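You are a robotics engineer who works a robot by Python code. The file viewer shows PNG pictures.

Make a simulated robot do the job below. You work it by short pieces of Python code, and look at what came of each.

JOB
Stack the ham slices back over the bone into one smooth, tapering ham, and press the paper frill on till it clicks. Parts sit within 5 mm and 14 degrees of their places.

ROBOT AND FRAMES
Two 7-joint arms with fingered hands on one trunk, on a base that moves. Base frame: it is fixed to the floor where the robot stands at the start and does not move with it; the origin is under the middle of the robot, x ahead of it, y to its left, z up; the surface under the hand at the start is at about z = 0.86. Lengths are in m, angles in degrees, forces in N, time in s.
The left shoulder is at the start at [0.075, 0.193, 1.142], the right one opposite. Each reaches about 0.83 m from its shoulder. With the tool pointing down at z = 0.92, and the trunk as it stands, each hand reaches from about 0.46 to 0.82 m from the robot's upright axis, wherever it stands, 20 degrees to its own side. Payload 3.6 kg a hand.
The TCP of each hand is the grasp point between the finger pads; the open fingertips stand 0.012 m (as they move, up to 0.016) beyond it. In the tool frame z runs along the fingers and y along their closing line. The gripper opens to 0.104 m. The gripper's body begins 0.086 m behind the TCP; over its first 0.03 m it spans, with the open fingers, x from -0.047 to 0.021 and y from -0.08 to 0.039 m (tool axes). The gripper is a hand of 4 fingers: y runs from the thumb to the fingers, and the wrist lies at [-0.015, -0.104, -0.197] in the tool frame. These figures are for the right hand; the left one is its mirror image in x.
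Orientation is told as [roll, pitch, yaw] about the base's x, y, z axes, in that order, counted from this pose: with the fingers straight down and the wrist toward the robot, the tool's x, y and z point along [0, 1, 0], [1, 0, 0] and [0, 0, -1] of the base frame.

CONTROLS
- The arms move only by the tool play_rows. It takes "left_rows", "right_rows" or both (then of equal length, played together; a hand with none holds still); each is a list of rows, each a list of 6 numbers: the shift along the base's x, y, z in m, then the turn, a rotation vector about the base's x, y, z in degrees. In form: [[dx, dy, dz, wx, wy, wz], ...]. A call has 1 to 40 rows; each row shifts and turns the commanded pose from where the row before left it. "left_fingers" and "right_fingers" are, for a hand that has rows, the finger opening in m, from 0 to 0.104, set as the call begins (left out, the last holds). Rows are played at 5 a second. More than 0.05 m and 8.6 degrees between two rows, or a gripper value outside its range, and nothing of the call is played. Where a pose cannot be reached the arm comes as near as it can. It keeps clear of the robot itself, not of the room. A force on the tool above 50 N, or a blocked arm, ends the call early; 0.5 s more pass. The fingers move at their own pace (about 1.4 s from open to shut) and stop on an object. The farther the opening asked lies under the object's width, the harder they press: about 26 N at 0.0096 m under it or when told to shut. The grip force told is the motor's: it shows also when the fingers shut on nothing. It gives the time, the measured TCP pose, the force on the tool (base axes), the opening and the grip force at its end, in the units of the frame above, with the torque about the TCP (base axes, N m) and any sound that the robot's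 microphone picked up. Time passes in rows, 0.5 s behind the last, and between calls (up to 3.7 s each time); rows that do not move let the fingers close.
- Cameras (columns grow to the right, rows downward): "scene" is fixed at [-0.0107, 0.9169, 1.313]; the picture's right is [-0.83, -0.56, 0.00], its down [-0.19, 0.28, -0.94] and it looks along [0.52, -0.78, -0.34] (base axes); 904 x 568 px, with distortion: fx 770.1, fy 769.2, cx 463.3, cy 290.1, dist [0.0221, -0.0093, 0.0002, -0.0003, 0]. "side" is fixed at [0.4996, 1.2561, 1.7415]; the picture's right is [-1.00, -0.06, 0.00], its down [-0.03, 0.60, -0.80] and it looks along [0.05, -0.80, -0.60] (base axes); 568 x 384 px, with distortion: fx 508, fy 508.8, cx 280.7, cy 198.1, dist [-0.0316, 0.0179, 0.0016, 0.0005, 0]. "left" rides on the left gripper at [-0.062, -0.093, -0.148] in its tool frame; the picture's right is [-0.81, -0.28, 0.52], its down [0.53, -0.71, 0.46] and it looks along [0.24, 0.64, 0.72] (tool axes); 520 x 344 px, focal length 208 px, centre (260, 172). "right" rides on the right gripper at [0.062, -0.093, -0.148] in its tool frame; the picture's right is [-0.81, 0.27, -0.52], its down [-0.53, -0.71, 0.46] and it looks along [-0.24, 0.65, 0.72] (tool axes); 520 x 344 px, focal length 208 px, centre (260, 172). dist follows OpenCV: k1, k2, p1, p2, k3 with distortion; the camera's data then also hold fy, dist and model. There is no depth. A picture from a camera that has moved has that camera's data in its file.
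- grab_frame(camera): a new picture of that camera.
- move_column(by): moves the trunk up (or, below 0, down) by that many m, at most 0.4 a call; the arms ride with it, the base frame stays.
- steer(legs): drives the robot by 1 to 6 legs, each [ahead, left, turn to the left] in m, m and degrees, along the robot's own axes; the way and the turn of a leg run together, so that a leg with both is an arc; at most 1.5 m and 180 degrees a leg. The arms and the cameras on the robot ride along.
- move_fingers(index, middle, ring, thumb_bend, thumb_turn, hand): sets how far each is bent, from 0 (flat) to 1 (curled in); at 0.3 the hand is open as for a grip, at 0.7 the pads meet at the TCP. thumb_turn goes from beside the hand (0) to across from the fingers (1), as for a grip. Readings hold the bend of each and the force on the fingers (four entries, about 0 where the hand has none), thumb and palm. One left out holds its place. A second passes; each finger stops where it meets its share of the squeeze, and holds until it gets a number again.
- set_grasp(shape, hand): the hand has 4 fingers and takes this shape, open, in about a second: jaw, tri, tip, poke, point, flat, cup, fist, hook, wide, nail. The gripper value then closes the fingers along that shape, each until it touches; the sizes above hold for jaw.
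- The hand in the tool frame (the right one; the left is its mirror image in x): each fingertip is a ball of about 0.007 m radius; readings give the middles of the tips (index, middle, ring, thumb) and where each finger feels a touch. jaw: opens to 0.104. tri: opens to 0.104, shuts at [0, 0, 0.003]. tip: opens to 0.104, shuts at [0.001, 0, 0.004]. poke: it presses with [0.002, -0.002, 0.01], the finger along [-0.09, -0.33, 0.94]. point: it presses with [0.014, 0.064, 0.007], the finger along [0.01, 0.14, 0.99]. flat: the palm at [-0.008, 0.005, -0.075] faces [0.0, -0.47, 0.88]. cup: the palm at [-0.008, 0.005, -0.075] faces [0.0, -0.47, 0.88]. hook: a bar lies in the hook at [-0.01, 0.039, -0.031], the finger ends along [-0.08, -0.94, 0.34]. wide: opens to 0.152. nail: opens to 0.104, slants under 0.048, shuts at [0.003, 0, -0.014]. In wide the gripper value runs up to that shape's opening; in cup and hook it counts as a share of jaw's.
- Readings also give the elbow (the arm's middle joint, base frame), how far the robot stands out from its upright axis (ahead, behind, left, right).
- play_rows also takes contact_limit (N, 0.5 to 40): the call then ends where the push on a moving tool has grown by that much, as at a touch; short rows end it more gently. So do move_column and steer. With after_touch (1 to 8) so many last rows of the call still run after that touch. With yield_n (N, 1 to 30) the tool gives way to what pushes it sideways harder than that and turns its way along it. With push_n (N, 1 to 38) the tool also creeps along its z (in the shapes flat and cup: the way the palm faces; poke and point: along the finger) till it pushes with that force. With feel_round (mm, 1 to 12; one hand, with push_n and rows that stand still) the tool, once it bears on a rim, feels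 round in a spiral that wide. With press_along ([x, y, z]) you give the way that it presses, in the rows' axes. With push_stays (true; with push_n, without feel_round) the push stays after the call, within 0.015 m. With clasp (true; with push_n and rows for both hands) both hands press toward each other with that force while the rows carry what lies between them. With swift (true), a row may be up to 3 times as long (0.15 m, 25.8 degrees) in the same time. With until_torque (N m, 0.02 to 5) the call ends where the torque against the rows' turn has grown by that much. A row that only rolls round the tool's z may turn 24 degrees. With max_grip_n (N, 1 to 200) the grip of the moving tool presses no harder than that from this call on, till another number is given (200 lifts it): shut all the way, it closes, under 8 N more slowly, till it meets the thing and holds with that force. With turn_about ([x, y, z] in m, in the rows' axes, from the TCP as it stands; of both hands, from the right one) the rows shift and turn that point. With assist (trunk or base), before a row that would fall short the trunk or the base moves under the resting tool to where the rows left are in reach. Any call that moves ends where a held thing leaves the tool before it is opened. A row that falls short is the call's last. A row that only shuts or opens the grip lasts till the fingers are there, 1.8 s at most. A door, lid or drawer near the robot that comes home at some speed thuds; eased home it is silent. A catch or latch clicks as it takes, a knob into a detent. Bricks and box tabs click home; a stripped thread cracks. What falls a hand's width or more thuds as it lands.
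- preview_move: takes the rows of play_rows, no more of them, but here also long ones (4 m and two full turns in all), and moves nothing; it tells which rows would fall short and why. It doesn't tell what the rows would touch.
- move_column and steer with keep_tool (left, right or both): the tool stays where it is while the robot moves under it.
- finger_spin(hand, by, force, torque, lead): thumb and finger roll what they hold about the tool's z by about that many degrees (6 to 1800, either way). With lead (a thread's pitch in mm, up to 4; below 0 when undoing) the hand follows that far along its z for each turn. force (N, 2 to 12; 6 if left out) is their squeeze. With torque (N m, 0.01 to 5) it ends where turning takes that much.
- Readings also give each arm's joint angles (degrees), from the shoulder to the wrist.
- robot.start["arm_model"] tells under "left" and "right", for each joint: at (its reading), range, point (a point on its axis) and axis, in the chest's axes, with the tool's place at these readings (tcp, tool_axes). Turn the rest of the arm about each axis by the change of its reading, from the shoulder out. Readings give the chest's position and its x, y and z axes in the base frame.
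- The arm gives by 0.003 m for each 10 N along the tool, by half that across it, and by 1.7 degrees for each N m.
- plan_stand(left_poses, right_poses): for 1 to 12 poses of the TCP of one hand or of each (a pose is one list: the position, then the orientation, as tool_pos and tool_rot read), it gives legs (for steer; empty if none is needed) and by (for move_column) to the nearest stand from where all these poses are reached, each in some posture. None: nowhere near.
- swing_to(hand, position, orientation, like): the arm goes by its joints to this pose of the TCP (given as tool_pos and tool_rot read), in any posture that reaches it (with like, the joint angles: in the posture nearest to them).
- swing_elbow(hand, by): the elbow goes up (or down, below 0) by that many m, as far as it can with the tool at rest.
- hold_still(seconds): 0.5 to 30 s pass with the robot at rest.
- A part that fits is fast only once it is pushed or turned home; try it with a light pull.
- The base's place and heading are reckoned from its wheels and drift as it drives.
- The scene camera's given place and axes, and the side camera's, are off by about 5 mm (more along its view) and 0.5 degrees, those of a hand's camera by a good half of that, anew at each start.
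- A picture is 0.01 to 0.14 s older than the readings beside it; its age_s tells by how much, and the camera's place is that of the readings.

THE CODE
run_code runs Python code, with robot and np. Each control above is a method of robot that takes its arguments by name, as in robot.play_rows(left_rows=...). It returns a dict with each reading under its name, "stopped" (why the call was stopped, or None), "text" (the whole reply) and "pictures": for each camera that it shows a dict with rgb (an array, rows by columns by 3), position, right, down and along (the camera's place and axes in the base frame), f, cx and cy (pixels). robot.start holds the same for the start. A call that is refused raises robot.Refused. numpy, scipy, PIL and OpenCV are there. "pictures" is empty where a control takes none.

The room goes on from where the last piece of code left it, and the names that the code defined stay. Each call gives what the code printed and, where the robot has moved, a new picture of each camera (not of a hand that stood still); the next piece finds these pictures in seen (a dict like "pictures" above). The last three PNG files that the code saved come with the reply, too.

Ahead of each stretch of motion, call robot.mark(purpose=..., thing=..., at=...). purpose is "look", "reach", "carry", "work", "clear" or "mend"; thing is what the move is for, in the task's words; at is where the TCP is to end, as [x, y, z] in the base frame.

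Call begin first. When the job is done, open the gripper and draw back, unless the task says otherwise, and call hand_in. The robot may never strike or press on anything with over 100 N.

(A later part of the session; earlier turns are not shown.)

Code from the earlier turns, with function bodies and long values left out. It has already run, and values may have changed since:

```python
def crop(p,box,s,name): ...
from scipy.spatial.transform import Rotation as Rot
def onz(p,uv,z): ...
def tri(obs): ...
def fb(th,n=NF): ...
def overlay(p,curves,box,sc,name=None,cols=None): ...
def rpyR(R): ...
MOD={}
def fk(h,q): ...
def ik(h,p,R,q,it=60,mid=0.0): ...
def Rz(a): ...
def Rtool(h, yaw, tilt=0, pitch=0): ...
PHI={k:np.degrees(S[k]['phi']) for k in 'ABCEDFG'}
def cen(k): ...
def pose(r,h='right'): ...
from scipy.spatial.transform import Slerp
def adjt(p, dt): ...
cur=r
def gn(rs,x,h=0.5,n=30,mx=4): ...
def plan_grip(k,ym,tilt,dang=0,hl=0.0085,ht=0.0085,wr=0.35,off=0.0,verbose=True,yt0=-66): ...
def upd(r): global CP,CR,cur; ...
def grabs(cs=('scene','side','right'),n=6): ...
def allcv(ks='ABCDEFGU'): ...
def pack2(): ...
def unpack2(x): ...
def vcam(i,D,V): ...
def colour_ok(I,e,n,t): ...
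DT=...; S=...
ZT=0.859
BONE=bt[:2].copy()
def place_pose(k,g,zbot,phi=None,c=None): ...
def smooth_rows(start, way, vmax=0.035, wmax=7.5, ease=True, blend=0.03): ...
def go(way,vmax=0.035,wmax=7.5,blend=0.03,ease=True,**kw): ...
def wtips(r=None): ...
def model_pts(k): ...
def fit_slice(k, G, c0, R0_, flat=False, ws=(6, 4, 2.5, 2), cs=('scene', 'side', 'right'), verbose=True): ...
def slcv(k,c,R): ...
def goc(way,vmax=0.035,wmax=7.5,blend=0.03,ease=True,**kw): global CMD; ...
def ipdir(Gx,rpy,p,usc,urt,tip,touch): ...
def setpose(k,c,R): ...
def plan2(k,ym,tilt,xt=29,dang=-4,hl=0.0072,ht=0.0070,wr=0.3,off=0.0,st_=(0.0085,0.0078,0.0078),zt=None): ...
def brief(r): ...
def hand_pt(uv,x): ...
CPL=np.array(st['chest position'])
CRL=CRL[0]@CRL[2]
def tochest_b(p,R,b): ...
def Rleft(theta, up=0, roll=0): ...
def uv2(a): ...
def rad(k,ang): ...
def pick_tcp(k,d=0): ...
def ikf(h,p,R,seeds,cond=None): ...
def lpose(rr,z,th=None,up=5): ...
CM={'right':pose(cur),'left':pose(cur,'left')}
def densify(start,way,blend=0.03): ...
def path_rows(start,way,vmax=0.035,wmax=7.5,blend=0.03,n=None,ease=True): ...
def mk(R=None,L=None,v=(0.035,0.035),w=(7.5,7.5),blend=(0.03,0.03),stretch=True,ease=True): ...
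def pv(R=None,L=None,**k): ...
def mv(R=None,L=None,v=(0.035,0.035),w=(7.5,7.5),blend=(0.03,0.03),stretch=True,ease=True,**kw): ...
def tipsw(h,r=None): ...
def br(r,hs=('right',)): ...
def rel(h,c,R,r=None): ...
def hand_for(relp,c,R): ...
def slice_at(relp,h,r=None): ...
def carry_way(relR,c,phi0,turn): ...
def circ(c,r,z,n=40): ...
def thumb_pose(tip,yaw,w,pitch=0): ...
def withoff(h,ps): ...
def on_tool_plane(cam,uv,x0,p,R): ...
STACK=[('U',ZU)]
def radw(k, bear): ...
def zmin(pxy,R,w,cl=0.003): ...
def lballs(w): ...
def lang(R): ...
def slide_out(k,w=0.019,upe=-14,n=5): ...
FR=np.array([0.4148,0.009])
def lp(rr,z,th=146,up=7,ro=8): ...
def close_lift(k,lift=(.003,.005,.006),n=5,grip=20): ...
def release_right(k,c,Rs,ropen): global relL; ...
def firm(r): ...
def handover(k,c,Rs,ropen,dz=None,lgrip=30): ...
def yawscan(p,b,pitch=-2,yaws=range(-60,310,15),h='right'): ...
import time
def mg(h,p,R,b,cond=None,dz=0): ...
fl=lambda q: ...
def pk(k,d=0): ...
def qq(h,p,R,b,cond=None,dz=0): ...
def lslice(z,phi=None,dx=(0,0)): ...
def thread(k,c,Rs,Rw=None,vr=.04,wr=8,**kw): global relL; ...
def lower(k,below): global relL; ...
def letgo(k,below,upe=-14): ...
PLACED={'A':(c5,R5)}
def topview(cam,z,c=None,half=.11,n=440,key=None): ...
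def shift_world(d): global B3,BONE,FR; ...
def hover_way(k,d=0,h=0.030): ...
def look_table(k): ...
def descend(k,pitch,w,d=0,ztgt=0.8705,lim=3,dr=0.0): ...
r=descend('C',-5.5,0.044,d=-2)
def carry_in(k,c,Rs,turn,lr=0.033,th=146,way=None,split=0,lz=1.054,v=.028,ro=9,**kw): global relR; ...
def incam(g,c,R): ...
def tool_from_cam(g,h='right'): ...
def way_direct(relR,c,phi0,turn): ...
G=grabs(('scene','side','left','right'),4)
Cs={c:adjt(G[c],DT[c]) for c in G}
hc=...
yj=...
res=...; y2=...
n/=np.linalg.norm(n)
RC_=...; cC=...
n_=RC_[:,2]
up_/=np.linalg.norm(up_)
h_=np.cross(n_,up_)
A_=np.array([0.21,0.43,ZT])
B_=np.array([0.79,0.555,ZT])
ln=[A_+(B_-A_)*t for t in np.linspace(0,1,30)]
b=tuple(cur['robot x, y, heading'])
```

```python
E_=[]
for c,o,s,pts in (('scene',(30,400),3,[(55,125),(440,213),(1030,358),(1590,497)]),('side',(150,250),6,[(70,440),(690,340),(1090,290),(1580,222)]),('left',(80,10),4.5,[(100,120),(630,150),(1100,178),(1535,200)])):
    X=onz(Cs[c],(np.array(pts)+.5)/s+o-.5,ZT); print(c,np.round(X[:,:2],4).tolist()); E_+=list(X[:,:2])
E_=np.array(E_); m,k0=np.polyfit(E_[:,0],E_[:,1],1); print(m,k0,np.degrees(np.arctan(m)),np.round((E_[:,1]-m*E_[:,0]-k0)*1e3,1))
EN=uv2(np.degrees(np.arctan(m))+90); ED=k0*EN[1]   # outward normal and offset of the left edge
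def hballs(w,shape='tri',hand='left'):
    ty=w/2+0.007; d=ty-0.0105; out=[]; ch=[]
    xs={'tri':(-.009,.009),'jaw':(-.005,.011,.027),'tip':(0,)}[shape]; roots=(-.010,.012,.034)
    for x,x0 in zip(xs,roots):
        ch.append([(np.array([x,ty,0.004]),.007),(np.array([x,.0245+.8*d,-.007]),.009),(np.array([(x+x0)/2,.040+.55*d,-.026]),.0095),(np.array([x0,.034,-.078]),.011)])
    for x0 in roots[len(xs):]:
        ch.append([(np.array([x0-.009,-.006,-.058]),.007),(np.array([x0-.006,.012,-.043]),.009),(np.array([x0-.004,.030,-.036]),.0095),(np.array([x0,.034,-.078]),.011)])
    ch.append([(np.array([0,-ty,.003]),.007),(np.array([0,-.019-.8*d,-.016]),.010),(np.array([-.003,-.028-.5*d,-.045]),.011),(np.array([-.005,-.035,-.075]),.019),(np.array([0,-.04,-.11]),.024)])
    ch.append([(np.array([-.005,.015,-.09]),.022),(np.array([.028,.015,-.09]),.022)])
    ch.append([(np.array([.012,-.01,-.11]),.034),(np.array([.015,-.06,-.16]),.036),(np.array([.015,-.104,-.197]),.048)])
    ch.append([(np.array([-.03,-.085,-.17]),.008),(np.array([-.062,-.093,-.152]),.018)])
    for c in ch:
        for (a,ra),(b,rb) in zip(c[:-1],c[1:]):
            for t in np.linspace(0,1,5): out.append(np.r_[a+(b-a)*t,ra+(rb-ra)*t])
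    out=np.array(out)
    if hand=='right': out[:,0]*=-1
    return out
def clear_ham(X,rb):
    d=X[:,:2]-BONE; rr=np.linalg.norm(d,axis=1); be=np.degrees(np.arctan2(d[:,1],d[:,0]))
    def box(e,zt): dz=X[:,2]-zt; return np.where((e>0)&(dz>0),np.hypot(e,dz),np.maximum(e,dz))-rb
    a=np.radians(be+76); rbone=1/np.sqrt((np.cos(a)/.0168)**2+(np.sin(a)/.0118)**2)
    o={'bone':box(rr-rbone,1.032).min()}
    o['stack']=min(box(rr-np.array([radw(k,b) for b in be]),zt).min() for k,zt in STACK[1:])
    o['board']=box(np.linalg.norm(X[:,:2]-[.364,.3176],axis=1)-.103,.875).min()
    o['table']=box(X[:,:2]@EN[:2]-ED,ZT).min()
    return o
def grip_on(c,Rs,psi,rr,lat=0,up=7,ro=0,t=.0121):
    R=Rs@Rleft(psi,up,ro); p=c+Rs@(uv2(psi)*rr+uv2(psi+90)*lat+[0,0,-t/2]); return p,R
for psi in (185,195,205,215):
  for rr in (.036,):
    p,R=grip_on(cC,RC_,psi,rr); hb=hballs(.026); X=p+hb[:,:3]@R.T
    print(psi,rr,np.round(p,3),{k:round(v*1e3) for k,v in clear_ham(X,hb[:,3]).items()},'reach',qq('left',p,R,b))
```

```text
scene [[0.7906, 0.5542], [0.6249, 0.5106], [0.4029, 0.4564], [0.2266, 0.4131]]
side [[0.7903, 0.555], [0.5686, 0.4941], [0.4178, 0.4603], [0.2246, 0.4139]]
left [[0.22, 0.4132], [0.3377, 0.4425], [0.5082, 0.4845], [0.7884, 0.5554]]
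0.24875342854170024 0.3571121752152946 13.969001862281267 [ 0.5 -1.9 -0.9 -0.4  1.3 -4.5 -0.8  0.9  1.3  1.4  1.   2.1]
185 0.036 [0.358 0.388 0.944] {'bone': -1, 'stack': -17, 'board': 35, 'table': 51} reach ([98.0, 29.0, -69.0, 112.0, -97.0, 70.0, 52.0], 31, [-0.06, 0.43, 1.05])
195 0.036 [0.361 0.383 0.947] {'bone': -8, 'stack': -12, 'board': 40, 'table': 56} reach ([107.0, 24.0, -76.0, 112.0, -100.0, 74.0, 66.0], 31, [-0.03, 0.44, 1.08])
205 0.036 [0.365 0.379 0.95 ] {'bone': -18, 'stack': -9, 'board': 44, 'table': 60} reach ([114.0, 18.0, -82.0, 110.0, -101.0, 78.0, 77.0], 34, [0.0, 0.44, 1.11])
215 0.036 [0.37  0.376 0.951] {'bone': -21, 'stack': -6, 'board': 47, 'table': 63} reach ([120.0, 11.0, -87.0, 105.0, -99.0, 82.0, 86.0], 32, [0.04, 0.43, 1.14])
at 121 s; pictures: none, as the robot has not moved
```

```python
def clear_slice(X,rb,k,c,Rs,t=.0121,tap=.4):
    Y=(X-c)@Rs; rr=np.hypot(Y[:,0],Y[:,1]); an=np.degrees(np.arctan2(Y[:,1],Y[:,0]))
    e=rr-fb(np.radians(an+PHI[k]))@S[k]['co']-tap*np.clip(-Y[:,2],0,t); dz=np.abs(Y[:,2]+t/2)-t/2
    return (np.where((e>0)&(dz>0),np.hypot(e,dz),np.maximum(e,dz))-rb).min()
RT={k:np.array([radw(k,b_) for b_ in range(-180,181,3)]) for k in 'ABCEDF'}
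def clear_ham(X,rb):
    d=X[:,:2]-BONE; rr=np.linalg.norm(d,axis=1); be=np.degrees(np.arctan2(d[:,1],d[:,0]))
    def box(e,zt): dz=X[:,2]-zt; return np.where((e>0)&(dz>0),np.hypot(e,dz),np.maximum(e,dz))-rb
    a=np.radians(be+76); rbone=1/np.sqrt((np.cos(a)/.0168)**2+(np.sin(a)/.0118)**2); rbone=np.where(X[:,2]>1.008,.009,rbone)
    o={'bone':box(rr-rbone,1.032).min()}
    o['stack']=min(box(rr-np.interp(be,np.arange(-180,181,3),RT[k]),zt).min() for k,zt in STACK[1:])
    o['board']=box(np.linalg.norm(X[:,:2]-[.364,.3176],axis=1)-.103,.875).min()
    o['table']=box(X[:,:2]@EN[:2]-ED,ZT).min()
    return o
res=[]
for shape in ('tri','tip'):
  hb=hballs(.024,shape)
  for psi in range(180,236,10):
    for pa in range(160,226,10):
      for inset in (.012,.016):
        for up in (0,-10,-20,-30):
          for ro in (0,):
            rr=rad('C',pa+PHI['C'])-inset
            R=RC_@Rleft(psi,up,ro); p=cC+RC_@(uv2(pa)*rr+[0,0,-.006])-R@[0,0,.0035]
            X=p+hb[:,:3]@R.T; o=clear_ham(X,hb[:,3]); o['C']=clear_slice(X,hb[:,3],'C',cC,RC_)
            res.append((min(o['bone'],o['stack']),shape,psi,pa,inset,up,ro,{k:round(v*1e3,1) for k,v in o.items()}))
for shape in ('tri','tip'):
  for up in (0,-10,-20,-30):
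    for x in sorted([x for x in res if x[1]==shape and x[5]==up],key=lambda x:-x[0])[:3]: print(x[1:])
```

```text
('tri', 200, 190, 0.012, 0, 0, {'bone': np.float64(-1.7), 'stack': np.float64(-3.4), 'board': np.float64(49.2), 'table': np.float64(65.2), 'C': np.float64(5.9)})
('tri', 180, 200, 0.012, 0, 0, {'bone': np.float64(-3.1), 'stack': np.float64(-3.9), 'board': np.float64(48.7), 'table': np.float64(64.7), 'C': np.float64(5.9)})
('tri', 190, 200, 0.012, 0, 0, {'bone': np.float64(-5.0), 'stack': np.float64(-2.0), 'board': np.float64(50.5), 'table': np.float64(66.5), 'C': np.float64(5.9)})
('tri', 180, 200, 0.012, -10, 0, {'bone': np.float64(-0.5), 'stack': np.float64(0.3), 'board': np.float64(52.9), 'table': np.float64(68.9), 'C': np.float64(5.7)})
('tri', 190, 190, 0.012, -10, 0, {'bone': np.float64(4.1), 'stack': np.float64(-0.5), 'board': np.float64(52.0), 'table': np.float64(68.0), 'C': np.float64(5.7)})
('tri', 200, 190, 0.012, -10, 0, {'bone': np.float64(-1.6), 'stack': np.float64(1.4), 'board': np.float64(54.0), 'table': np.float64(70.0), 'C': np.float64(5.7)})
('tri', 190, 190, 0.012, -20, 0, {'bone': np.float64(6.2), 'stack': np.float64(2.6), 'board': np.float64(55.2), 'table': np.float64(71.2), 'C': np.float64(4.9)})
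('tri', 180, 200, 0.012, -20, 0, {'bone': np.float64(1.8), 'stack': np.float64(4.3), 'board': np.float64(56.9), 'table': np.float64(72.9), 'C': np.float64(4.9)})
('tri', 180, 200, 0.016, -20, 0, {'bone': np.float64(1.5), 'stack': np.float64(1.6), 'board': np.float64(54.2), 'table': np.float64(70.2), 'C': np.float64(4.9)})
('tri', 190, 190, 0.012, -30, 0, {'bone': np.float64(8.0), 'stack': np.float64(5.3), 'board': np.float64(57.9), 'table': np.float64(73.9), 'C': np.float64(3.6)})
('tri', 180, 200, 0.016, -30, 0, {'bone': np.float64(3.7), 'stack': np.float64(4.0), 'board': np.float64(56.6), 'table': np.float64(72.6), 'C': np.float64(3.6)})
('tri', 180, 200, 0.012, -30, 0, {'bone': np.float64(3.7), 'stack': np.float64(6.7), 'board': np.float64(59.3), 'table': np.float64(75.3), 'C': np.float64(3.6)})
('tip', 190, 200, 0.012, 0, 0, {'bone': np.float64(2.1), 'stack': np.float64(2.3), 'board': np.float64(54.9), 'table': np.float64(70.9), 'C': np.float64(5.9)})
('tip', 190, 200, 0.016, 0, 0, {'bone': np.float64(-0.6), 'stack': np.float64(-0.4), 'board': np.float64(52.1), 'table': np.float64(68.1), 'C': np.float64(5.9)})
('tip', 190, 190, 0.012, 0, 0, {'bone': np.float64(6.1), 'stack': np.float64(-0.9), 'board': np.float64(51.7), 'table': np.float64(67.7), 'C': np.float64(5.9)})
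('tip', 180, 200, 0.012, -10, 0, {'bone': np.float64(6.9), 'stack': np.float64(5.5), 'board': np.float64(58.0), 'table': np.float64(74.0), 'C': np.float64(5.7)})
('tip', 190, 190, 0.012, -10, 0, {'bone': np.float64(7.4), 'stack': np.float64(3.8), 'board': np.float64(56.4), 'table': np.float64(72.4), 'C': np.float64(5.7)})
('tip', 180, 200, 0.016, -10, 0, {'bone': np.float64(6.4), 'stack': np.float64(2.8), 'board': np.float64(55.3), 'table': np.float64(71.3), 'C': np.float64(5.7)})
('tip', 180, 200, 0.012, -20, 0, {'bone': np.float64(9.2), 'stack': np.float64(9.5), 'board': np.float64(62.1), 'table': np.float64(78.1), 'C': np.float64(4.9)})
('tip', 190, 190, 0.012, -20, 0, {'bone': np.float64(8.0), 'stack': np.float64(6.9), 'board': np.float64(59.5), 'table': np.float64(75.5), 'C': np.float64(4.9)})
('tip', 180, 200, 0.016, -20, 0, {'bone': np.float64(8.9), 'stack': np.float64(6.8), 'board': np.float64(59.4), 'table': np.float64(75.4), 'C': np.float64(4.9)})
('tip', 180, 200, 0.012, -30, 0, {'bone': np.float64(11.0), 'stack': np.float64(11.9), 'board': np.float64(64.5), 'table': np.float64(80.5), 'C': np.float64(3.6)})
('tip', 180, 200, 0.016, -30, 0, {'bone': np.float64(10.2), 'stack': np.float64(9.2), 'board': np.float64(61.8), 'table': np.float64(77.8), 'C': np.float64(3.6)})
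('tip', 180, 190, 0.012, -30, 0, {'bone': np.float64(17.4), 'stack': np.float64(8.8), 'board': np.float64(61.3), 'table': np.float64(77.3), 'C': np.float64(3.6)})
at 121 s; pictures: none, as the robot has not moved
```

```python
def edge_pt(x,inside=0): return np.array([x,(ED-x*EN[0])/EN[1],0])-EN*inside
def Lspot(x,th,r=.03,up=0): return edge_pt(x,.006)+uv2(th)*r+[0,0,.865],Rleft(th,up)
def Rspot(x,yaw): return edge_pt(x,.006)+uv2(yaw)*.03+[0,0,.873],Rtool('right',yaw,0,-2)
Gp=(np.array([*S['G']['c'],.885])+uv2(34)*.02,Rtool('right',34,0,-13)); Gb=(np.array([*BONE,1.045])+uv2(194)*.02,Rtool('right',194,0,-13))
lb=lambda q:q[5]<0
t0=time.time()
for y in (.05,.10,.15):
  for hd in (40,48,56,64):
    x=0.33-0.279*y-0.24/0.963; b=(x,y,hd)
    o=[mg('right',*pk(k),b,fl) for k in 'EDF']+[mg('right',*Gp,b,fl),mg('right',*Gb,b,fl)]
    l=[min(mg('left',*lp(.03,1.053,th,3,0),b),mg('left',*lp(.06,.985,th,-14,0),b)) for th in (130,146)]
    e=[(xx,mg('left',*Lspot(xx,140),b),mg('right',*Rspot(xx,100),b,fl)) for xx in (.48,.55,.62)]
    print(np.round(b,3),'EDF,G,Gb',o,'Lbone',l,'edge',e)
print(time.time()-t0)
```

```text
[ 0.067  0.05  40.   ] EDF,G,Gb [16, 4, 26, 48, 15] Lbone [17, 3] edge [(0.48, 36, 37), (0.55, 39, 31), (0.62, -1, -1)]
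[ 0.067  0.05  48.   ] EDF,G,Gb [11, 12, 39, 47, 19] Lbone [20, 9] edge [(0.48, 36, 46), (0.55, 39, 47), (0.62, -1, 18)]
[ 0.067  0.05  56.   ] EDF,G,Gb [8, 16, 33, 44, 22] Lbone [12, 15] edge [(0.48, 42, 46), (0.55, -1, 50), (0.62, -1, 44)]
[ 0.067  0.05  64.   ] EDF,G,Gb [6, 19, 26, 40, 22] Lbone [28, 21] edge [(0.48, 29, 45), (0.55, -1, 48), (0.62, -1, 55)]
[ 0.053  0.1   40.   ] EDF,G,Gb [15, 12, 20, 47, 17] Lbone [11, -1] edge [(0.48, 39, 46), (0.55, 43, 43), (0.62, 30, 18)]
[ 0.053  0.1   48.   ] EDF,G,Gb [11, 15, 37, 46, 20] Lbone [13, 3] edge [(0.48, 39, 46), (0.55, 42, 51), (0.62, -1, 44)]
[ 0.053  0.1   56.   ] EDF,G,Gb [9, 18, 30, 42, 21] Lbone [23, 9] edge [(0.48, 43, 44), (0.55, 25, 49), (0.62, -1, 55)]
[ 0.053  0.1   64.   ] EDF,G,Gb [8, 20, 22, 39, 19] Lbone [28, 16] edge [(0.48, 31, 37), (0.55, -1, 48), (0.62, -1, 53)]
[ 0.039  0.15  40.   ] EDF,G,Gb [16, 14, -1, 47, 17] Lbone [6, -1] edge [(0.48, 42, 46), (0.55, 52, 52), (0.62, 36, 42)]
[ 0.039  0.15  48.   ] EDF,G,Gb [13, 17, 28, 45, 20] Lbone [12, 0] edge [(0.48, 40, 43), (0.55, 33, 50), (0.62, 9, 54)]
[ 0.039  0.15  56.   ] EDF,G,Gb [12, 19, 28, 42, 18] Lbone [19, 6] edge [(0.48, 42, 36), (0.55, 24, 48), (0.62, -1, 54)]
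[ 0.039  0.15  64.   ] EDF,G,Gb [12, 21, 18, 39, 16] Lbone [26, 12] edge [(0.48, 30, 30), (0.55, 9, 46), (0.62, -1, 52)]
10.583578109741211
at 121 s; pictures: none, as the robot has not moved
```

```python
psi,pa,inset,upg=192,190,.0135,-22
Rg=RC_@Rleft(psi,upg,0); pg=cC+RC_@(uv2(pa)*(rad('C',pa+PHI['C'])-inset)+[0,0,-.006])-Rg@[0,0,.0035]
dirn=RC_@uv2(psi-12)
pre=(pg+dirn*.032,Rg); pre2=(pg+dirn*.06+[-.02,0.005,.005],Rg)
hb=hballs(.024)
for t in np.linspace(0,1,6):
    X=pg+dirn*.032*t+hb[:,:3]@Rg.T; o=clear_ham(X,hb[:,3]); o['C']=clear_slice(X,hb[:,3],'C',cC,RC_); print(round(t,1),{k:round(float(v)*1e3,1) for k,v in o.items()})
print(pg,pre[0],pre2[0],rpyR(Rg),np.round(Rg,2), 'turn',np.degrees(Rot.from_matrix(Rg@CM['left'][1].T).magnitude()))
mid=(np.array([0.265,0.405,1.05]),Slerp([0,1],Rot.from_matrix([CM['left'][1],Rg]))(.25).as_matrix())
Lw=[(CM['left'][0]+uv2(146)*.035,CM['left'][1]),mid,pre2,pre]
def pathclear(start,way,w,shape,hand='left',slices=()):
    P_,RR_=densify(start,way,0.02); hb=hballs(w,shape,hand); out={}
    for p,R in list(zip(P_,RR_))[::max(1,len(P_)//40)]:
        X=p+hb[:,:3]@R.as_matrix().T; o=clear_ham(X,hb[:,3])
        for k,c,Rs in slices: o[k]=clear_slice(X,hb[:,3],k,c,Rs,t=S[k].get('t',.0121))
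        for k in o: out[k]=min(out.get(k,9),round(float(o[k])*1e3,1))
    return out
print(pathclear(CM['left'],Lw,.034,'jaw',slices=[('C',cC,RC_)]),pathclear(CM['left'],Lw,.024,'tri',slices=[('C',cC,RC_)]))
Rw=[(np.array([0.41,0.35,1.075]),Rtool('right',98,0,-3)),(np.array([0.475,0.30,1.05]),Rtool('right',108,0,0)),(np.array([0.475,0.295,0.99]),Rtool('right',112,0,0))]
print(pathclear(CM['right'],Rw,.004,'tri','right',slices=[('C',cC,RC_)]))
pv(R=Rw,L=Lw+[(pg,Rg)],v=(.035,.025),w=(7,7.5),blend=(.03,.02))
```

```text
0.0 {'bone': 5.1, 'stack': 2.5, 'board': 55.1, 'table': 71.1, 'C': 4.7}
0.2 {'bone': 8.7, 'stack': 5.8, 'board': 58.4, 'table': 74.4, 'C': 4.7}
0.4 {'bone': 11.8, 'stack': 9.1, 'board': 61.6, 'table': 77.6, 'C': 4.7}
0.6 {'bone': 15.4, 'stack': 12.3, 'board': 64.9, 'table': 80.9, 'C': 4.8}
0.8 {'bone': 19.5, 'stack': 15.6, 'board': 68.2, 'table': 84.2, 'C': 5.7}
1.0 {'bone': 23.8, 'stack': 18.9, 'board': 71.4, 'table': 87.4, 'C': 9.2}
[0.3539 0.3848 0.9513] [0.3265 0.3822 0.9676] [0.2825 0.3849 0.9869] [  29.379    21.0969 -127.912 ] [[ 0.58 -0.57  0.58]
 [-0.67 -0.74 -0.05]
 [ 0.46 -0.36 -0.81]] turn 96.08439259657393
{'bone': 9, 'stack': 9, 'board': 9, 'table': 9, 'C': 9} {'bone': 9, 'stack': 9, 'board': 9, 'table': 9, 'C': 9}
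{'bone': 9, 'stack': 9, 'board': 9, 'table': 9, 'C': 9}
rows 19 | ['left hand would fall short: row 12, 13, 14, 15, 16, 17, 18, 19 (row 12: joint 2, 7 at its end (1 is at the shoulder); short by 0.007 m and 7.0 degrees; another posture of the arm reaches the last pose; with assist the robot looks for a place from which the rows are in reach)']
at 121 s; pictures: scene, side
```

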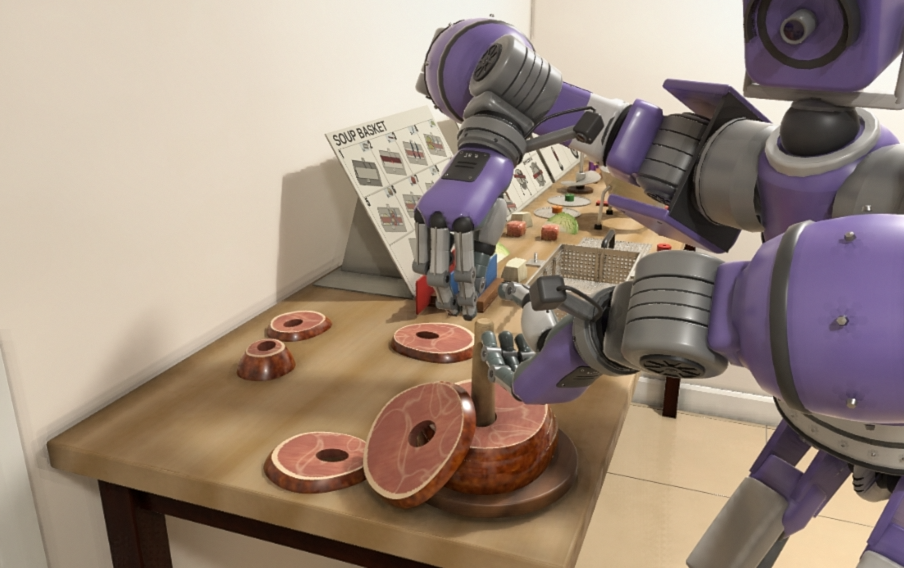

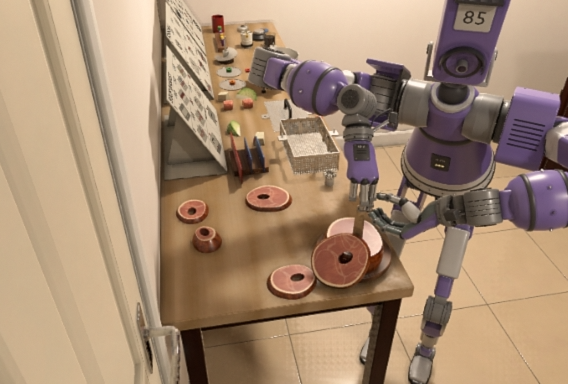

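```python
b=tuple(cur['robot x, y, heading']); rng=np.random.default_rng(1)
def sols(h,p,R,b,n=40):
    lo,hi=MOD[h]['lim'].T; out=[]; pc=tochest_b(p,R,b)
    for i in range(n):
        q,e,m=ik(h,*pc,rng.uniform(lo,hi),40)
        if e<1e-3:
            q,e,m=ik(h,*pc,q,15,mid=0.3); q,e,m=ik(h,*pc,q,5)
            if e<1e-3 and not any(np.abs(q-o[0]).max()<0.6 for o in out): out.append((q,m))
    for q,m in sorted(out,key=lambda o:-o[1]):
        el=Rz(b[2])@(CRL@fk(h,q)[3][3]+CPL)+[b[0],b[1],0]; print('   ',np.degrees(q).round(0).tolist(),int(m),np.round(el,2))
    return out
print(np.degrees(MOD['left']['lim']).round(0).tolist())
print('grip'); sg=sols('left',pg,Rg,b)
print('bone 115'); sb=sols('left',*lp(.04,1.05,115,0,0),b)
print('slide 115'); ss=sols('left',*lp(.07,.96,115,-14,0),b)
b2=(0.053,0.10,41)
print('edge'); se=sols('left',*Lspot(.62,140),b2)
print('bone 130 new'); sb2=sols('left',*lp(.03,1.05,130,3,0),b2)
```

```text
[[-66.0, 170.0], [-23.0, 147.0], [-147.0, 147.0], [2.0, 144.0], [-164.0, 164.0], [-115.0, 115.0], [-172.0, 172.0]]
grip
    [113.0, 15.0, -78.0, 83.0, -69.0, 91.0, 41.0] 23 [0.02 0.44 1.11]
    [112.0, 14.0, -76.0, 83.0, 110.0, -93.0, -139.0] 22 [0.02 0.44 1.11]
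bone 115
    [130.0, 23.0, -104.0, 77.0, -25.0, 77.0, -90.0] 37 [-0.02  0.44  1.19]
    [107.0, 21.0, -65.0, 77.0, -55.0, 93.0, -72.0] 22 [-0.02  0.44  1.08]
    [105.0, 21.0, -63.0, 77.0, 123.0, -94.0, 109.0] 21 [-0.01  0.44  1.08]
    [152.0, 9.0, -146.0, 77.0, -164.0, -75.0, 62.0] 0 [0.03 0.4  1.29]
slide 115
    [128.0, 22.0, -110.0, 77.0, -38.0, 72.0, -91.0] 37 [-0.02  0.44  1.17]
    [103.0, 22.0, -68.0, 77.0, -70.0, 93.0, -76.0] 22 [-0.02  0.44  1.07]
    [102.0, 21.0, -66.0, 77.0, 108.0, -94.0, 104.0] 20 [-0.02  0.43  1.06]
edge
    [98.0, 9.0, -66.0, 28.0, 115.0, -63.0, 98.0] 26 [0.19 0.5  1.03]
    [96.0, 8.0, -59.0, 28.0, -72.0, 65.0, -81.0] 26 [0.19 0.5  1.03]
    [108.0, 9.0, -108.0, 28.0, -19.0, 56.0, -91.0] 26 [0.2  0.51 1.06]
    [90.0, 1.0, -18.0, 28.0, 68.0, -75.0, 98.0] 23 [0.2  0.48 1.01]
    [90.0, -0.0, -13.0, 28.0, -116.0, 76.0, -82.0] 22 [0.2  0.47 1.01]
    [108.0, -16.0, 111.0, 28.0, -52.0, -79.0, 71.0] 6 [0.25 0.44 1.07]
    [114.0, 4.0, -144.0, 29.0, -158.0, -56.0, 78.0] 2 [0.21 0.5  1.09]
bone 130 new
    [66.0, 40.0, -22.0, 132.0, 97.0, -81.0, 157.0] 12 [-0.02  0.55  0.96]
    [-17.0, 126.0, 40.0, 132.0, -18.0, 25.0, -75.0] 12 [-0.06  0.58  1.26]
    [116.0, 65.0, -85.0, 132.0, 120.0, -43.0, 143.0] 12 [-0.07  0.6   1.13]
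    [-35.0, 118.0, 62.0, 132.0, 136.0, -32.0, 129.0] 12 [-0.07  0.6   1.2 ]
    [136.0, 64.0, -108.0, 132.0, -50.0, 35.0, -46.0] 12 [-0.07  0.6   1.18]
    [94.0, 62.0, -59.0, 132.0, -69.0, 53.0, -31.0] 12 [-0.07  0.6   1.08]
    [-2.0, 144.0, 18.0, 132.0, -143.0, -29.0, 54.0] 2 [-0.01  0.53  1.34]
at 121 s; pictures: none, as the robot has not moved
```

```python
def fkw(h,q):
    p,R,ax,pt=fk(h,q); bb=cur['robot x, y, heading']; Rb=Rz(bb[2]); T=lambda x:Rb@(CRL@x+CPL)+[bb[0],bb[1],0]
    return T(p),Rb@CRL@R,[T(x) for x in pt]
qn=np.radians(cur['left_joint angles']); print(fkw('left',qn)[0],cur['left_tool_pos'])
def sweep(h,q0,q1,w=.034,shape='jaw',show=True):
    hb=hballs(w,shape,h); out={}
    for t in np.linspace(0,1,21):
        p,R,pts=fkw(h,q0+(q1-q0)*t); X=p+hb[:,:3]@R.T; o=clear_ham(X,hb[:,3]); o['C']=clear_slice(X,hb[:,3],'C',cC,RC_)
        for k in o: out[k]=min(out.get(k,9e9),round(float(o[k])*1e3))
        if show and round(t*20)%2==0: print(round(t,1),np.round(p,3),'wrist',np.round(pts[5],2),'elbow',np.round(pts[3],2))
    return out
def ikw(h,p,R,qdeg):
    pc=tochest_b(p,R,cur['robot x, y, heading']); q,e,m=ik(h,*pc,np.radians(np.array(qdeg,float)),80); return q,e
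st_=lp(.15,1.07,146,5,5); q0,e0=ikw('left',*st_,cur['left_joint angles'])
for goal in ([0.22,0.42,1.04],[0.20,0.45,1.06],[0.17,0.44,1.05]):
    q1,e1=ikw('left',np.array(goal),Rg,[113,15,-78,83,-69,91,41]); print(goal,np.degrees(q0).round(),np.degrees(q1).round(),e0,e1); print(sweep('left',q0,q1))
```

```text
[0.3249 0.358  1.0555] [0.3251, 0.3579, 1.0518]
[0.22, 0.42, 1.04] [-44. 121.  72. 110. 150. -51. 103.] [119.  36. -70.  97. -58. 102.  41.] 2.4530372745214284e-06 1.2200115523592125e-05
0.0 [0.235 0.419 1.07 ] wrist [0.05 0.51 1.16] elbow [-0.21  0.4   1.18]
0.1 [0.178 0.545 1.083] wrist [-0.02  0.53  1.18] elbow [-0.26  0.36  1.2 ]
0.2 [0.098 0.633 1.133] wrist [-0.09  0.53  1.2 ] elbow [-0.29  0.33  1.2 ]
0.3 [0.027 0.668 1.186] wrist [-0.15  0.53  1.19] elbow [-0.32  0.3   1.17]
0.4 [-0.006  0.662  1.22 ] wrist [-0.18  0.53  1.16] elbow [-0.33  0.28  1.13]
0.5 [0.009 0.628 1.232] wrist [-0.17  0.54  1.14] elbow [-0.32  0.29  1.08]
0.6 [0.064 0.572 1.225] wrist [-0.13  0.55  1.12] elbow [-0.29  0.32  1.05]
0.7 [0.137 0.499 1.199] wrist [-0.06  0.56  1.12] elbow [-0.25  0.36  1.04]
0.8 [0.197 0.427 1.149] wrist [0.02 0.56 1.15] elbow [-0.2   0.4   1.05]
0.9 [0.226 0.392 1.083] wrist [0.1  0.54 1.2 ] elbow [-0.14  0.43  1.09]
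1.0 [0.22 0.42 1.04] wrist [0.17 0.5  1.24] elbow [-0.09  0.45  1.15]
{'bone': 117, 'stack': 133, 'board': 156, 'table': 150, 'C': 128}
[0.2, 0.45, 1.06] [-44. 121.  72. 110. 150. -51. 103.] [122.  38. -69.  91. -57. 108.  36.] 2.4530372745214284e-06 4.5642619028772985e-05
0.0 [0.235 0.419 1.07 ] wrist [0.05 0.51 1.16] elbow [-0.21  0.4   1.18]
0.1 [0.178 0.55  1.088] wrist [-0.02  0.53  1.19] elbow [-0.26  0.36  1.21]
0.2 [0.094 0.641 1.144] wrist [-0.09  0.54  1.2 ] elbow [-0.29  0.33  1.2 ]
0.3 [0.018 0.677 1.202] wrist [-0.15  0.53  1.2 ] elbow [-0.32  0.3   1.17]
0.4 [-0.021  0.67   1.238] wrist [-0.19  0.53  1.17] elbow [-0.33  0.29  1.13]
0.5 [-0.01   0.637  1.249] wrist [-0.18  0.54  1.14] elbow [-0.32  0.29  1.09]
0.6 [0.044 0.584 1.239] wrist [-0.15  0.56  1.13] elbow [-0.29  0.32  1.06]
0.7 [0.117 0.517 1.21 ] wrist [-0.08  0.58  1.13] elbow [-0.25  0.36  1.04]
0.8 [0.18  0.452 1.159] wrist [-0.    0.58  1.16] elbow [-0.2   0.4   1.06]
0.9 [0.21  0.422 1.096] wrist [0.08 0.56 1.21] elbow [-0.15  0.43  1.1 ]
1.0 [0.2  0.45 1.06] wrist [0.15 0.53 1.26] elbow [-0.1   0.44  1.16]
{'bone': 129, 'stack': 133, 'board': 156, 'table': 150, 'C': 128}
[0.17, 0.44, 1.05] [-44. 121.  72. 110. 150. -51. 103.] [120.  44. -69.  98. -56. 107.  37.] 2.4530372745214284e-06 0.00014619679015716395
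0.0 [0.235 0.419 1.07 ] wrist [0.05 0.51 1.16] elbow [-0.21  0.4   1.18]
0.1 [0.183 0.542 1.085] wrist [-0.02  0.53  1.19] elbow [-0.25  0.37  1.21]
0.2 [0.109 0.629 1.14 ] wrist [-0.08  0.53  1.2 ] elbow [-0.29  0.33  1.2 ]
0.3 [0.041 0.663 1.2  ] wrist [-0.14  0.53  1.2 ] elbow [-0.32  0.3   1.18]
0.4 [0.005 0.654 1.24 ] wrist [-0.17  0.53  1.18] elbow [-0.33  0.29  1.14]
0.5 [0.011 0.616 1.254] wrist [-0.17  0.53  1.16] elbow [-0.32  0.29  1.1 ]
0.6 [0.055 0.56  1.244] wrist [-0.14  0.54  1.14] elbow [-0.3   0.31  1.07]
0.7 [0.114 0.493 1.211] wrist [-0.09  0.56  1.14] elbow [-0.27  0.35  1.06]
0.8 [0.164 0.432 1.155] wrist [-0.02  0.56  1.17] elbow [-0.22  0.39  1.06]
0.9 [0.184 0.408 1.089] wrist [0.06 0.55 1.21] elbow [-0.18  0.42  1.1 ]
1.0 [0.17 0.44 1.05] wrist [0.12 0.52 1.25] elbow [-0.13  0.44  1.15]
{'bone': 129, 'stack': 133, 'board': 156, 'table': 150, 'C': 128}
at 121 s; pictures: none, as the robot has not moved
```

```python
def dev(h,q0,q1):
    P=np.array([fkw(h,q0+(q1-q0)*t)[0] for t in np.linspace(0,1,31)]); a,b_=P[0],P[-1]; u=(b_-a)/np.linalg.norm(b_-a)
    s=np.clip((P-a)@u,0,np.linalg.norm(b_-a)); return np.linalg.norm(P-a-s[:,None]*u,axis=1).max(),P[:,2].min()
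Rh=Slerp([0,1],Rot.from_matrix([Rleft(146,5,5),Rg]))
for f in (.5,.7,1.0):
  for goal in ([0.22,0.43,1.05],[0.19,0.44,1.03],[0.24,0.44,1.07]):
    for seed in ([-44,121,72,110,-30,60,-40],[10,88,23,110,-60,70,0],[66,40,-22,100,-90,80,20]):
        q1,e1=ikw('left',np.array(goal),Rh(f).as_matrix(),seed)
        if e1<1e-3 and q1[5]>0: print(f,goal,np.degrees(q1).round(),np.round(dev('left',q0,q1),3),sweep('left',q0,q1,show=False))
```

```text
0.5 [0.22, 0.43, 1.05] [-30. 127.  67. 111. -43.  63. -19.] [0.145 1.05 ] {'bone': 113, 'stack': 131, 'board': 153, 'table': 141, 'C': 127}
0.5 [0.22, 0.43, 1.05] [-14. 134.  44. 111. -27.  55. -33.] [0.137 1.046] {'bone': 111, 'stack': 129, 'board': 151, 'table': 139, 'C': 126}
0.5 [0.22, 0.43, 1.05] [ 88.  37. -30. 111. -78. 106.   5.] [0.336 1.05 ] {'bone': 129, 'stack': 133, 'board': 156, 'table': 150, 'C': 128}
0.5 [0.19, 0.44, 1.03] [-32. 122.  65. 112. -44.  64. -23.] [0.144 1.03 ] {'bone': 129, 'stack': 132, 'board': 153, 'table': 134, 'C': 128}
0.5 [0.19, 0.44, 1.03] [-14. 130.  40. 112. -29.  56. -37.] [0.139 1.03 ] {'bone': 128, 'stack': 130, 'board': 151, 'table': 134, 'C': 126}
0.5 [0.19, 0.44, 1.03] [ 83.  42. -27. 112. -77. 106.  -1.] [0.317 1.03 ] {'bone': 129, 'stack': 133, 'board': 156, 'table': 134, 'C': 128}
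0.5 [0.24, 0.44, 1.07] [-30. 131.  68. 105. -40.  65. -19.] [0.145 1.057] {'bone': 114, 'stack': 132, 'board': 154, 'table': 142, 'C': 127}
0.5 [0.24, 0.44, 1.07] [-15. 138.  47. 105. -25.  58. -32.] [0.134 1.051] {'bone': 112, 'stack': 130, 'board': 152, 'table': 140, 'C': 126}
0.5 [0.24, 0.44, 1.07] [ 93.  33. -32. 106. -78. 107.   5.] [0.357 1.07 ] {'bone': 129, 'stack': 133, 'board': 156, 'table': 150, 'C': 128}
0.7 [0.22, 0.43, 1.05] [-26. 135.  64. 106. -39.  70.  -3.] [0.153 1.05 ] {'bone': 102, 'stack': 131, 'board': 153, 'table': 142, 'C': 127}
0.7 [0.22, 0.43, 1.05] [-13. 142.  45. 106. -25.  63. -15.] [0.142 1.05 ] {'bone': 99, 'stack': 129, 'board': 151, 'table': 140, 'C': 124}
0.7 [0.22, 0.43, 1.05] [ 95.  32. -35. 106. -76. 113.  24.] [0.357 1.05 ] {'bone': 129, 'stack': 133, 'board': 156, 'table': 150, 'C': 128}
0.7 [0.19, 0.44, 1.03] [-27. 129.  62. 108. -42.  71.  -5.] [0.147 1.03 ] {'bone': 116, 'stack': 131, 'board': 153, 'table': 142, 'C': 127}
0.7 [0.19, 0.44, 1.03] [-13. 138.  41. 108. -28.  63. -18.] [0.137 1.03 ] {'bone': 111, 'stack': 129, 'board': 151, 'table': 139, 'C': 125}
0.7 [0.19, 0.44, 1.03] [ 90.  38. -33. 108. -76. 113.  19.] [0.334 1.03 ] {'bone': 129, 'stack': 133, 'board': 156, 'table': 142, 'C': 128}
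0.7 [0.24, 0.44, 1.07] [-26. 139.  65. 100. -37.  72.  -3.] [0.158 1.06 ] {'bone': 106, 'stack': 132, 'board': 154, 'table': 144, 'C': 127}
0.7 [0.24, 0.44, 1.07] [-14. 145.  47. 100. -23.  66. -15.] [0.145 1.056] {'bone': 103, 'stack': 130, 'board': 152, 'table': 142, 'C': 125}
0.7 [0.24, 0.44, 1.07] [100.  29. -37. 100. -76. 114.  24.] [0.377 1.07 ] {'bone': 129, 'stack': 133, 'board': 156, 'table': 150, 'C': 128}
1.0 [0.22, 0.43, 1.05] [-25. 147.  60.  94. -31.  82.  18.] [0.177 1.05 ] {'bone': 88, 'stack': 131, 'board': 154, 'table': 144, 'C': 125}
1.0 [0.22, 0.43, 1.05] [-25. 147.  60.  94. -31.  82.  18.] [0.177 1.05 ] {'bone': 88, 'stack': 131, 'board': 154, 'table': 144, 'C': 125}
1.0 [0.22, 0.43, 1.05] [109.  30. -52.  94. -66. 115.  46.] [0.39 1.05] {'bone': 129, 'stack': 133, 'board': 156, 'table': 150, 'C': 128}
1.0 [0.19, 0.44, 1.03] [-25. 142.  58.  97. -34.  82.  15.] [0.165 1.03 ] {'bone': 96, 'stack': 131, 'board': 153, 'table': 143, 'C': 125}
1.0 [0.19, 0.44, 1.03] [-18. 147.  46.  97. -26.  78.   8.] [0.157 1.03 ] {'bone': 92, 'stack': 129, 'board': 152, 'table': 141, 'C': 124}
1.0 [0.19, 0.44, 1.03] [106.  35. -52.  97. -66. 115.  42.] [0.362 1.03 ] {'bone': 129, 'stack': 133, 'board': 156, 'table': 150, 'C': 128}
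1.0 [0.24, 0.44, 1.07] [-43. 147.  90.  87. -46.  97.  31.] [0.21  1.066] {'bone': 102, 'stack': 133, 'board': 156, 'table': 149, 'C': 126}
1.0 [0.24, 0.44, 1.07] [-43. 147.  90.  87. -46.  97.  31.] [0.21  1.066] {'bone': 102, 'stack': 133, 'board': 156, 'table': 149, 'C': 126}
1.0 [0.24, 0.44, 1.07] [114.  27. -55.  87. -65. 115.  44.] [0.413 1.07 ] {'bone': 123, 'stack': 133, 'board': 156, 'table': 150, 'C': 128}
at 121 s; pictures: none, as the robot has not moved
```

```python
SL2=[np.radians(x) for x in ([113,15,-78,83,-69,91,41],[130,23,-104,77,-25,77,-90],[108,9,-108,28,-19,56,-91],[136,64,-108,132,-50,35,-46],[94,62,-59,132,-69,53,-31])]
def ml(p,R,b,full=False):
    q,m=ikf('left',*tochest_b(p,R,b),SL2,lambda q:q[5]>0 and q[1]<np.pi/2)
    return (None if q is None else np.degrees(q).round().tolist(),int(m)) if full else int(m)
t0=time.time()
for y,dd,hd in [(.08,.24,40),(.08,.235,38),(.10,.24,41),(.10,.24,44),(.12,.24,44),(.12,.24,47),(.10,.23,44)]:
    x=0.33-0.279*y-dd/0.963; b_=(x,y,hd)
    o=[mg('right',*pk(k),b_,fl) for k in 'EDF']+[mg('right',*Gp,b_,fl),mg('right',*Gb,b_,fl),mg('right',np.array([*FR,.875]),Rtool('right',190),b_,fl)]
    l=[min(ml(*lp(.03,1.053,th,3,0),b_),ml(*lp(.07,.985,th,-14,0),b_)) for th in (112,130,140)]
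    e=[(th,ml(*Lspot(.62,th),b_)) for th in (135,145)]+[mg('right',*Rspot(.62,y_),b_,fl) for y_ in (100,115)]
    print(np.round(b_,3),'EDF,G,Gb,frill',o,'Lbone',l,'edge',e,'grip',ml(pg,Rg,b_,True),ml(*pre2,b_))
print(time.time()-t0)
```

```text
[ 0.058  0.08  40.   ] EDF,G,Gb,frill [15, 10, 23, 48, 16, 10] Lbone [30, 13, 5] edge [(135, -1), (145, 39), -1, -1] grip ([112.0, 45.0, -78.0, 116.0, -71.0, 77.0, 67.0], 27) 14
[ 0.064  0.08  38.   ] EDF,G,Gb,frill [15, 10, 24, 48, 16, 10] Lbone [27, 11, 3] edge [(135, -1), (145, 44), -1, -1] grip ([112.0, 49.0, -77.0, 119.0, -71.0, 77.0, 68.0], 24) 12
[ 0.053  0.1   41.   ] EDF,G,Gb,frill [14, 12, 24, 47, 17, 10] Lbone [28, 12, 3] edge [(135, -1), (145, 37), 24, -1] grip ([113.0, 41.0, -78.0, 117.0, -72.0, 76.0, 71.0], 27) 14
[ 0.053  0.1   44.   ] EDF,G,Gb,frill [13, 13, 31, 47, 18, 8] Lbone [31, 14, 5] edge [(135, -1), (145, 31), 35, -1] grip ([113.0, 36.0, -79.0, 114.0, -72.0, 77.0, 69.0], 29) 16
[ 0.047  0.12  44.   ] EDF,G,Gb,frill [13, 14, 27, 47, 18, 9] Lbone [29, 12, 3] edge [(135, -1), (145, 31), 42, 23] grip ([113.0, 34.0, -79.0, 115.0, -73.0, 75.0, 73.0], 29) 15
[ 0.047  0.12  47.   ] EDF,G,Gb,frill [12, 15, 33, 46, 20, 8] Lbone [31, 14, 5] edge [(135, -1), (145, 24), 48, 34] grip ([114.0, 30.0, -80.0, 112.0, -73.0, 76.0, 71.0], 31) 17
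[ 0.063  0.1   44.   ] EDF,G,Gb,frill [11, 14, 39, 47, 19, 6] Lbone [29, 12, 4] edge [(135, -1), (145, 34), 40, 19] grip ([113.0, 38.0, -79.0, 116.0, -72.0, 76.0, 70.0], 27) 14
5.272583961486816
at 121 s; pictures: none, as the robot has not moved
```

```python
Lw=[(CM['left'][0]+uv2(150)*.05+[0,0,.005],CM['left'][1]),(np.array([0.125,0.408,1.09]),Rleft(163,3,3))]
Rw=[(np.array([0.385,0.35,1.078]),Rtool('right',105,0,-3)),(np.array([0.43,0.306,1.075]),Rtool('right',130,0,0))]
if pv(R=Rw,L=Lw,v=(.03,.035),w=(7,7),blend=(.03,.03)):
    robot.mark(purpose='mend',thing='third ham slice (fallen; make room to pick it up)',at=[float(v) for v in Lw[-1][0]])
    r=mv(R=Rw,L=Lw,v=(.03,.035),w=(7,7),blend=(.03,.03)); br(r,('right','left'))
    Gpre=grabs(('scene','side','left','right'),4)
    r=upd(robot.steer(legs=[[0.0835,0.1117,-21.2]])); br(r,('right','left')); print(r['robot x, y, heading'],r['chest position'])
    CM['right']=pose(r,'right'); CM['left']=pose(r,'left')
    G=grabs(('scene','side','left','right'),4)
```

```text
rows 8 | ['every row is in reach']
t 123.2 stopped None
R [0.4313, 0.305, 1.0767] [0.0, -0.2, 130.1] F [0.0, 0.4, -0.4]  T [0.02, -0.02, -0.01]
  w 0.0001 grip 15.5 ff [0.0, 0.1, 0.0, 0.0, 0.1, 0.1] tips [[7.9, 4.2, 4.4], [-8.4, 3.0, 3.6], [-25.4, -5.1, -65.0], [0.1, -2.0, 1.8]]
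  tip z [1.0723 1.0731 1.1417 1.0749] elbow [0.6088, -0.0282, 1.192] q [144.3, 70.9, -91.5, 118.8, 116.4, -68.5, -14.4]
L [0.1262, 0.4082, 1.0894] [-136.9, 85.9, 26.3] F [1.0, -0.1, 0.1]  T [0.0, -0.01, -0.01]
  w 0.0344 grip 0.1 ff [0.0, 0.0, 0.0, 0.1, 0.0, 0.1] tips [[-6.3, 24.7, 4.5], [10.9, 23.6, 3.3], [27.0, 25.0, 0.1], [-0.4, -25.0, 4.0]]
  tip z [1.0653 1.0655 1.0632 1.1146] elbow [-0.3223, 0.2992, 1.1528] q [-24.1, 93.0, 62.6, 127.8, 137.6, -54.8, 124.6]
t 134.8 stopped None
R [0.4786, 0.2851, 1.0761] [0.0, -0.2, 108.0] F [-0.6, 0.1, -0.6]  T [0.0, -0.01, 0.01]
  w 0.0001 grip 15.8 ff [0.1, 0.1, 0.0, 0.0, 0.1, 0.0] tips [[7.9, 4.2, 4.4], [-8.4, 3.0, 3.6], [-25.4, -5.1, -65.0], [0.1, -2.0, 1.8]]
  tip z [1.0717 1.0725 1.1411 1.0743] elbow [0.5182, -0.0879, 1.1912] q [144.4, 70.9, -91.5, 118.8, 116.4, -68.5, -14.3]
L [0.2331, 0.4964, 1.0911] [-136.6, 85.9, 4.7] F [0.0, -0.1, 0.0]  T [0.05, -0.03, 0.02]
  w 0.0344 grip 0.1 ff [0.0, 0.1, 0.0, 0.0, 0.0, 0.0] tips [[-6.3, 24.7, 4.5], [10.9, 23.6, 3.3], [27.0, 25.0, 0.1], [-0.4, -25.0, 4.0]]
  tip z [1.067  1.0672 1.0648 1.1163] elbow [-0.22, 0.5593, 1.1543] q [-24.1, 93.1, 62.6, 127.7, 137.7, -54.8, 124.4]
[0.0467, 0.1197, 44.3] [0.088, 0.1589, 1.1507]
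at 144 s; pictures: scene, right, left, side
```

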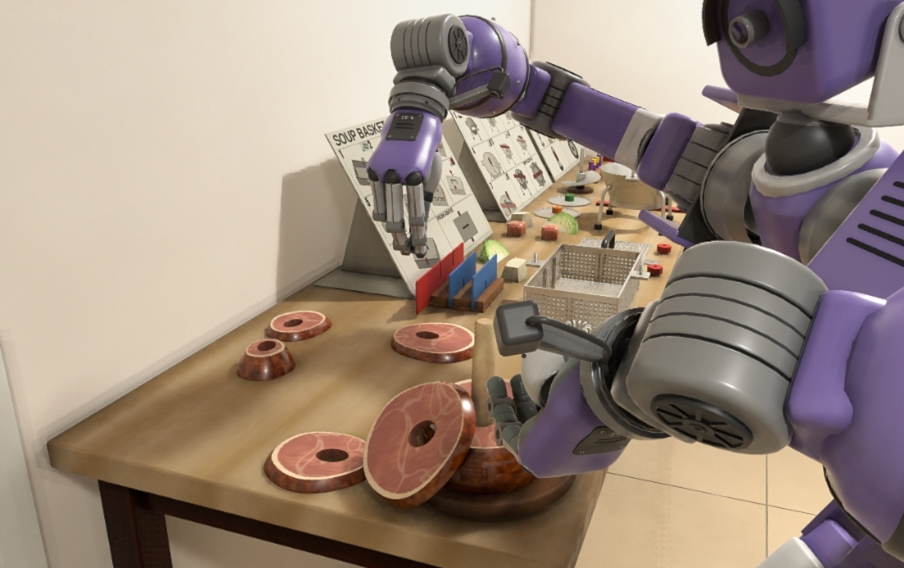

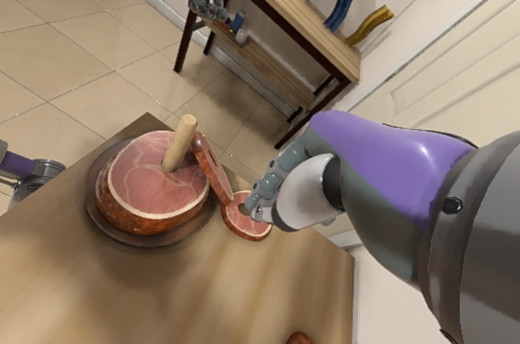

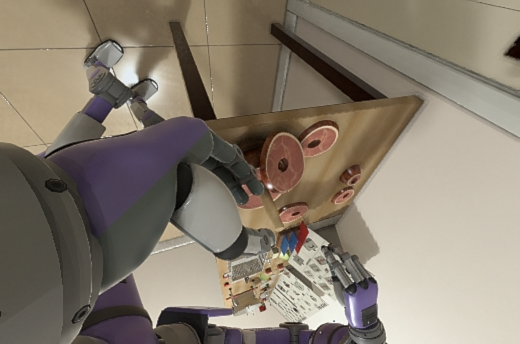

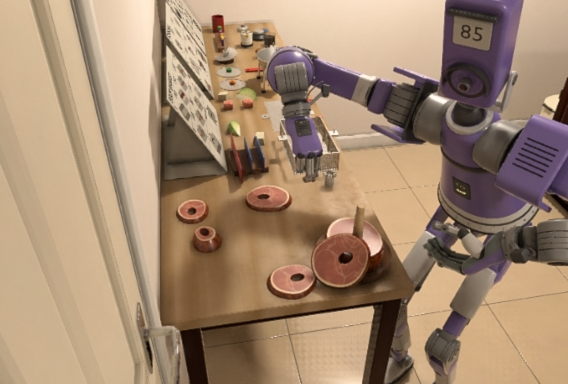

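```python
def register(G,Gpre=None,items=()):
    rows=[]
    for k,c0,R0_,cams in items:
        cs_,Rs_=fit_slice(k,G,c0,R0_,flat=True,cs=('scene','side'),verbose=False)
        for cam_ in cams:
            o=[]
            for g in ([Gpre] if Gpre else [])+[G]:
                c1,R1=fit_slice(k,g,c0,R0_,flat=True,cs=(cam_,),ws=(10,6,4,2.5,2),verbose=False); o.append(np.round((c1-cs_)[:2]*1e3,1).tolist())
            print(k,cam_,'fixed-cam change',np.round((cs_-c0)*1e3,1),'hand-fixed',o)
tb=lambda k:(np.array([*S[k]['c'],S[k]['z']]),Rz(PHI[k]))
cB,RB=fit_slice('B',G,*PLACED['B'],flat=True,cs=('side','right'),ws=(8,6,4,2.5,2))
register(G,Gpre,[('C',cC,RC_,('left',)),('D',*tb('D'),('left','right')),('B',PLACED['B'][0],RB,('right',)),('E',*tb('E'),('left',)),('G',*tb('G'),('left',))])
Cs={c:adjt(G[c],DT[c]) for c in G}
cv=allcv('DEFG')+slcv('C',cC,RC_)+slcv('B',PLACED['B'][0],RB)+[circ(BONE,.008,1.0316,20)]
overlay(Cs['left'],cv,(200,80,440,240),5,'a.png'); overlay(Cs['right'],cv,(60,90,340,344),4,'b.png')
```

```text
B hole [0.3583 0.3339 0.9275] roll/pitch/phi [ -0.2  -0.1 -67.8] n 143 med 0.31 inl 0.97
C left fixed-cam change [ 0.  0. -0.] hand-fixed [[1.9, -0.6], [0.2, -3.3]]
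D left fixed-cam change [ 1.4  0.6 -0. ] hand-fixed [[1.9, 1.0], [0.6, -2.1]]
D right fixed-cam change [ 1.4  0.6 -0. ] hand-fixed [[1.0, 1.0], [0.6, -2.1]]
B right fixed-cam change [-0.4 -0.3 -0. ] hand-fixed [[0.8, 0.5], [1.1, -1.7]]
E left fixed-cam change [0.  0.1 0. ] hand-fixed [[4.6, -1.7], [3.5, -6.5]]
G left fixed-cam change [ 0.   0.1 -0. ] hand-fixed [[-0.4, 6.6], [2.0, -4.2]]
at 144 s; pictures: a.png, b.png
```

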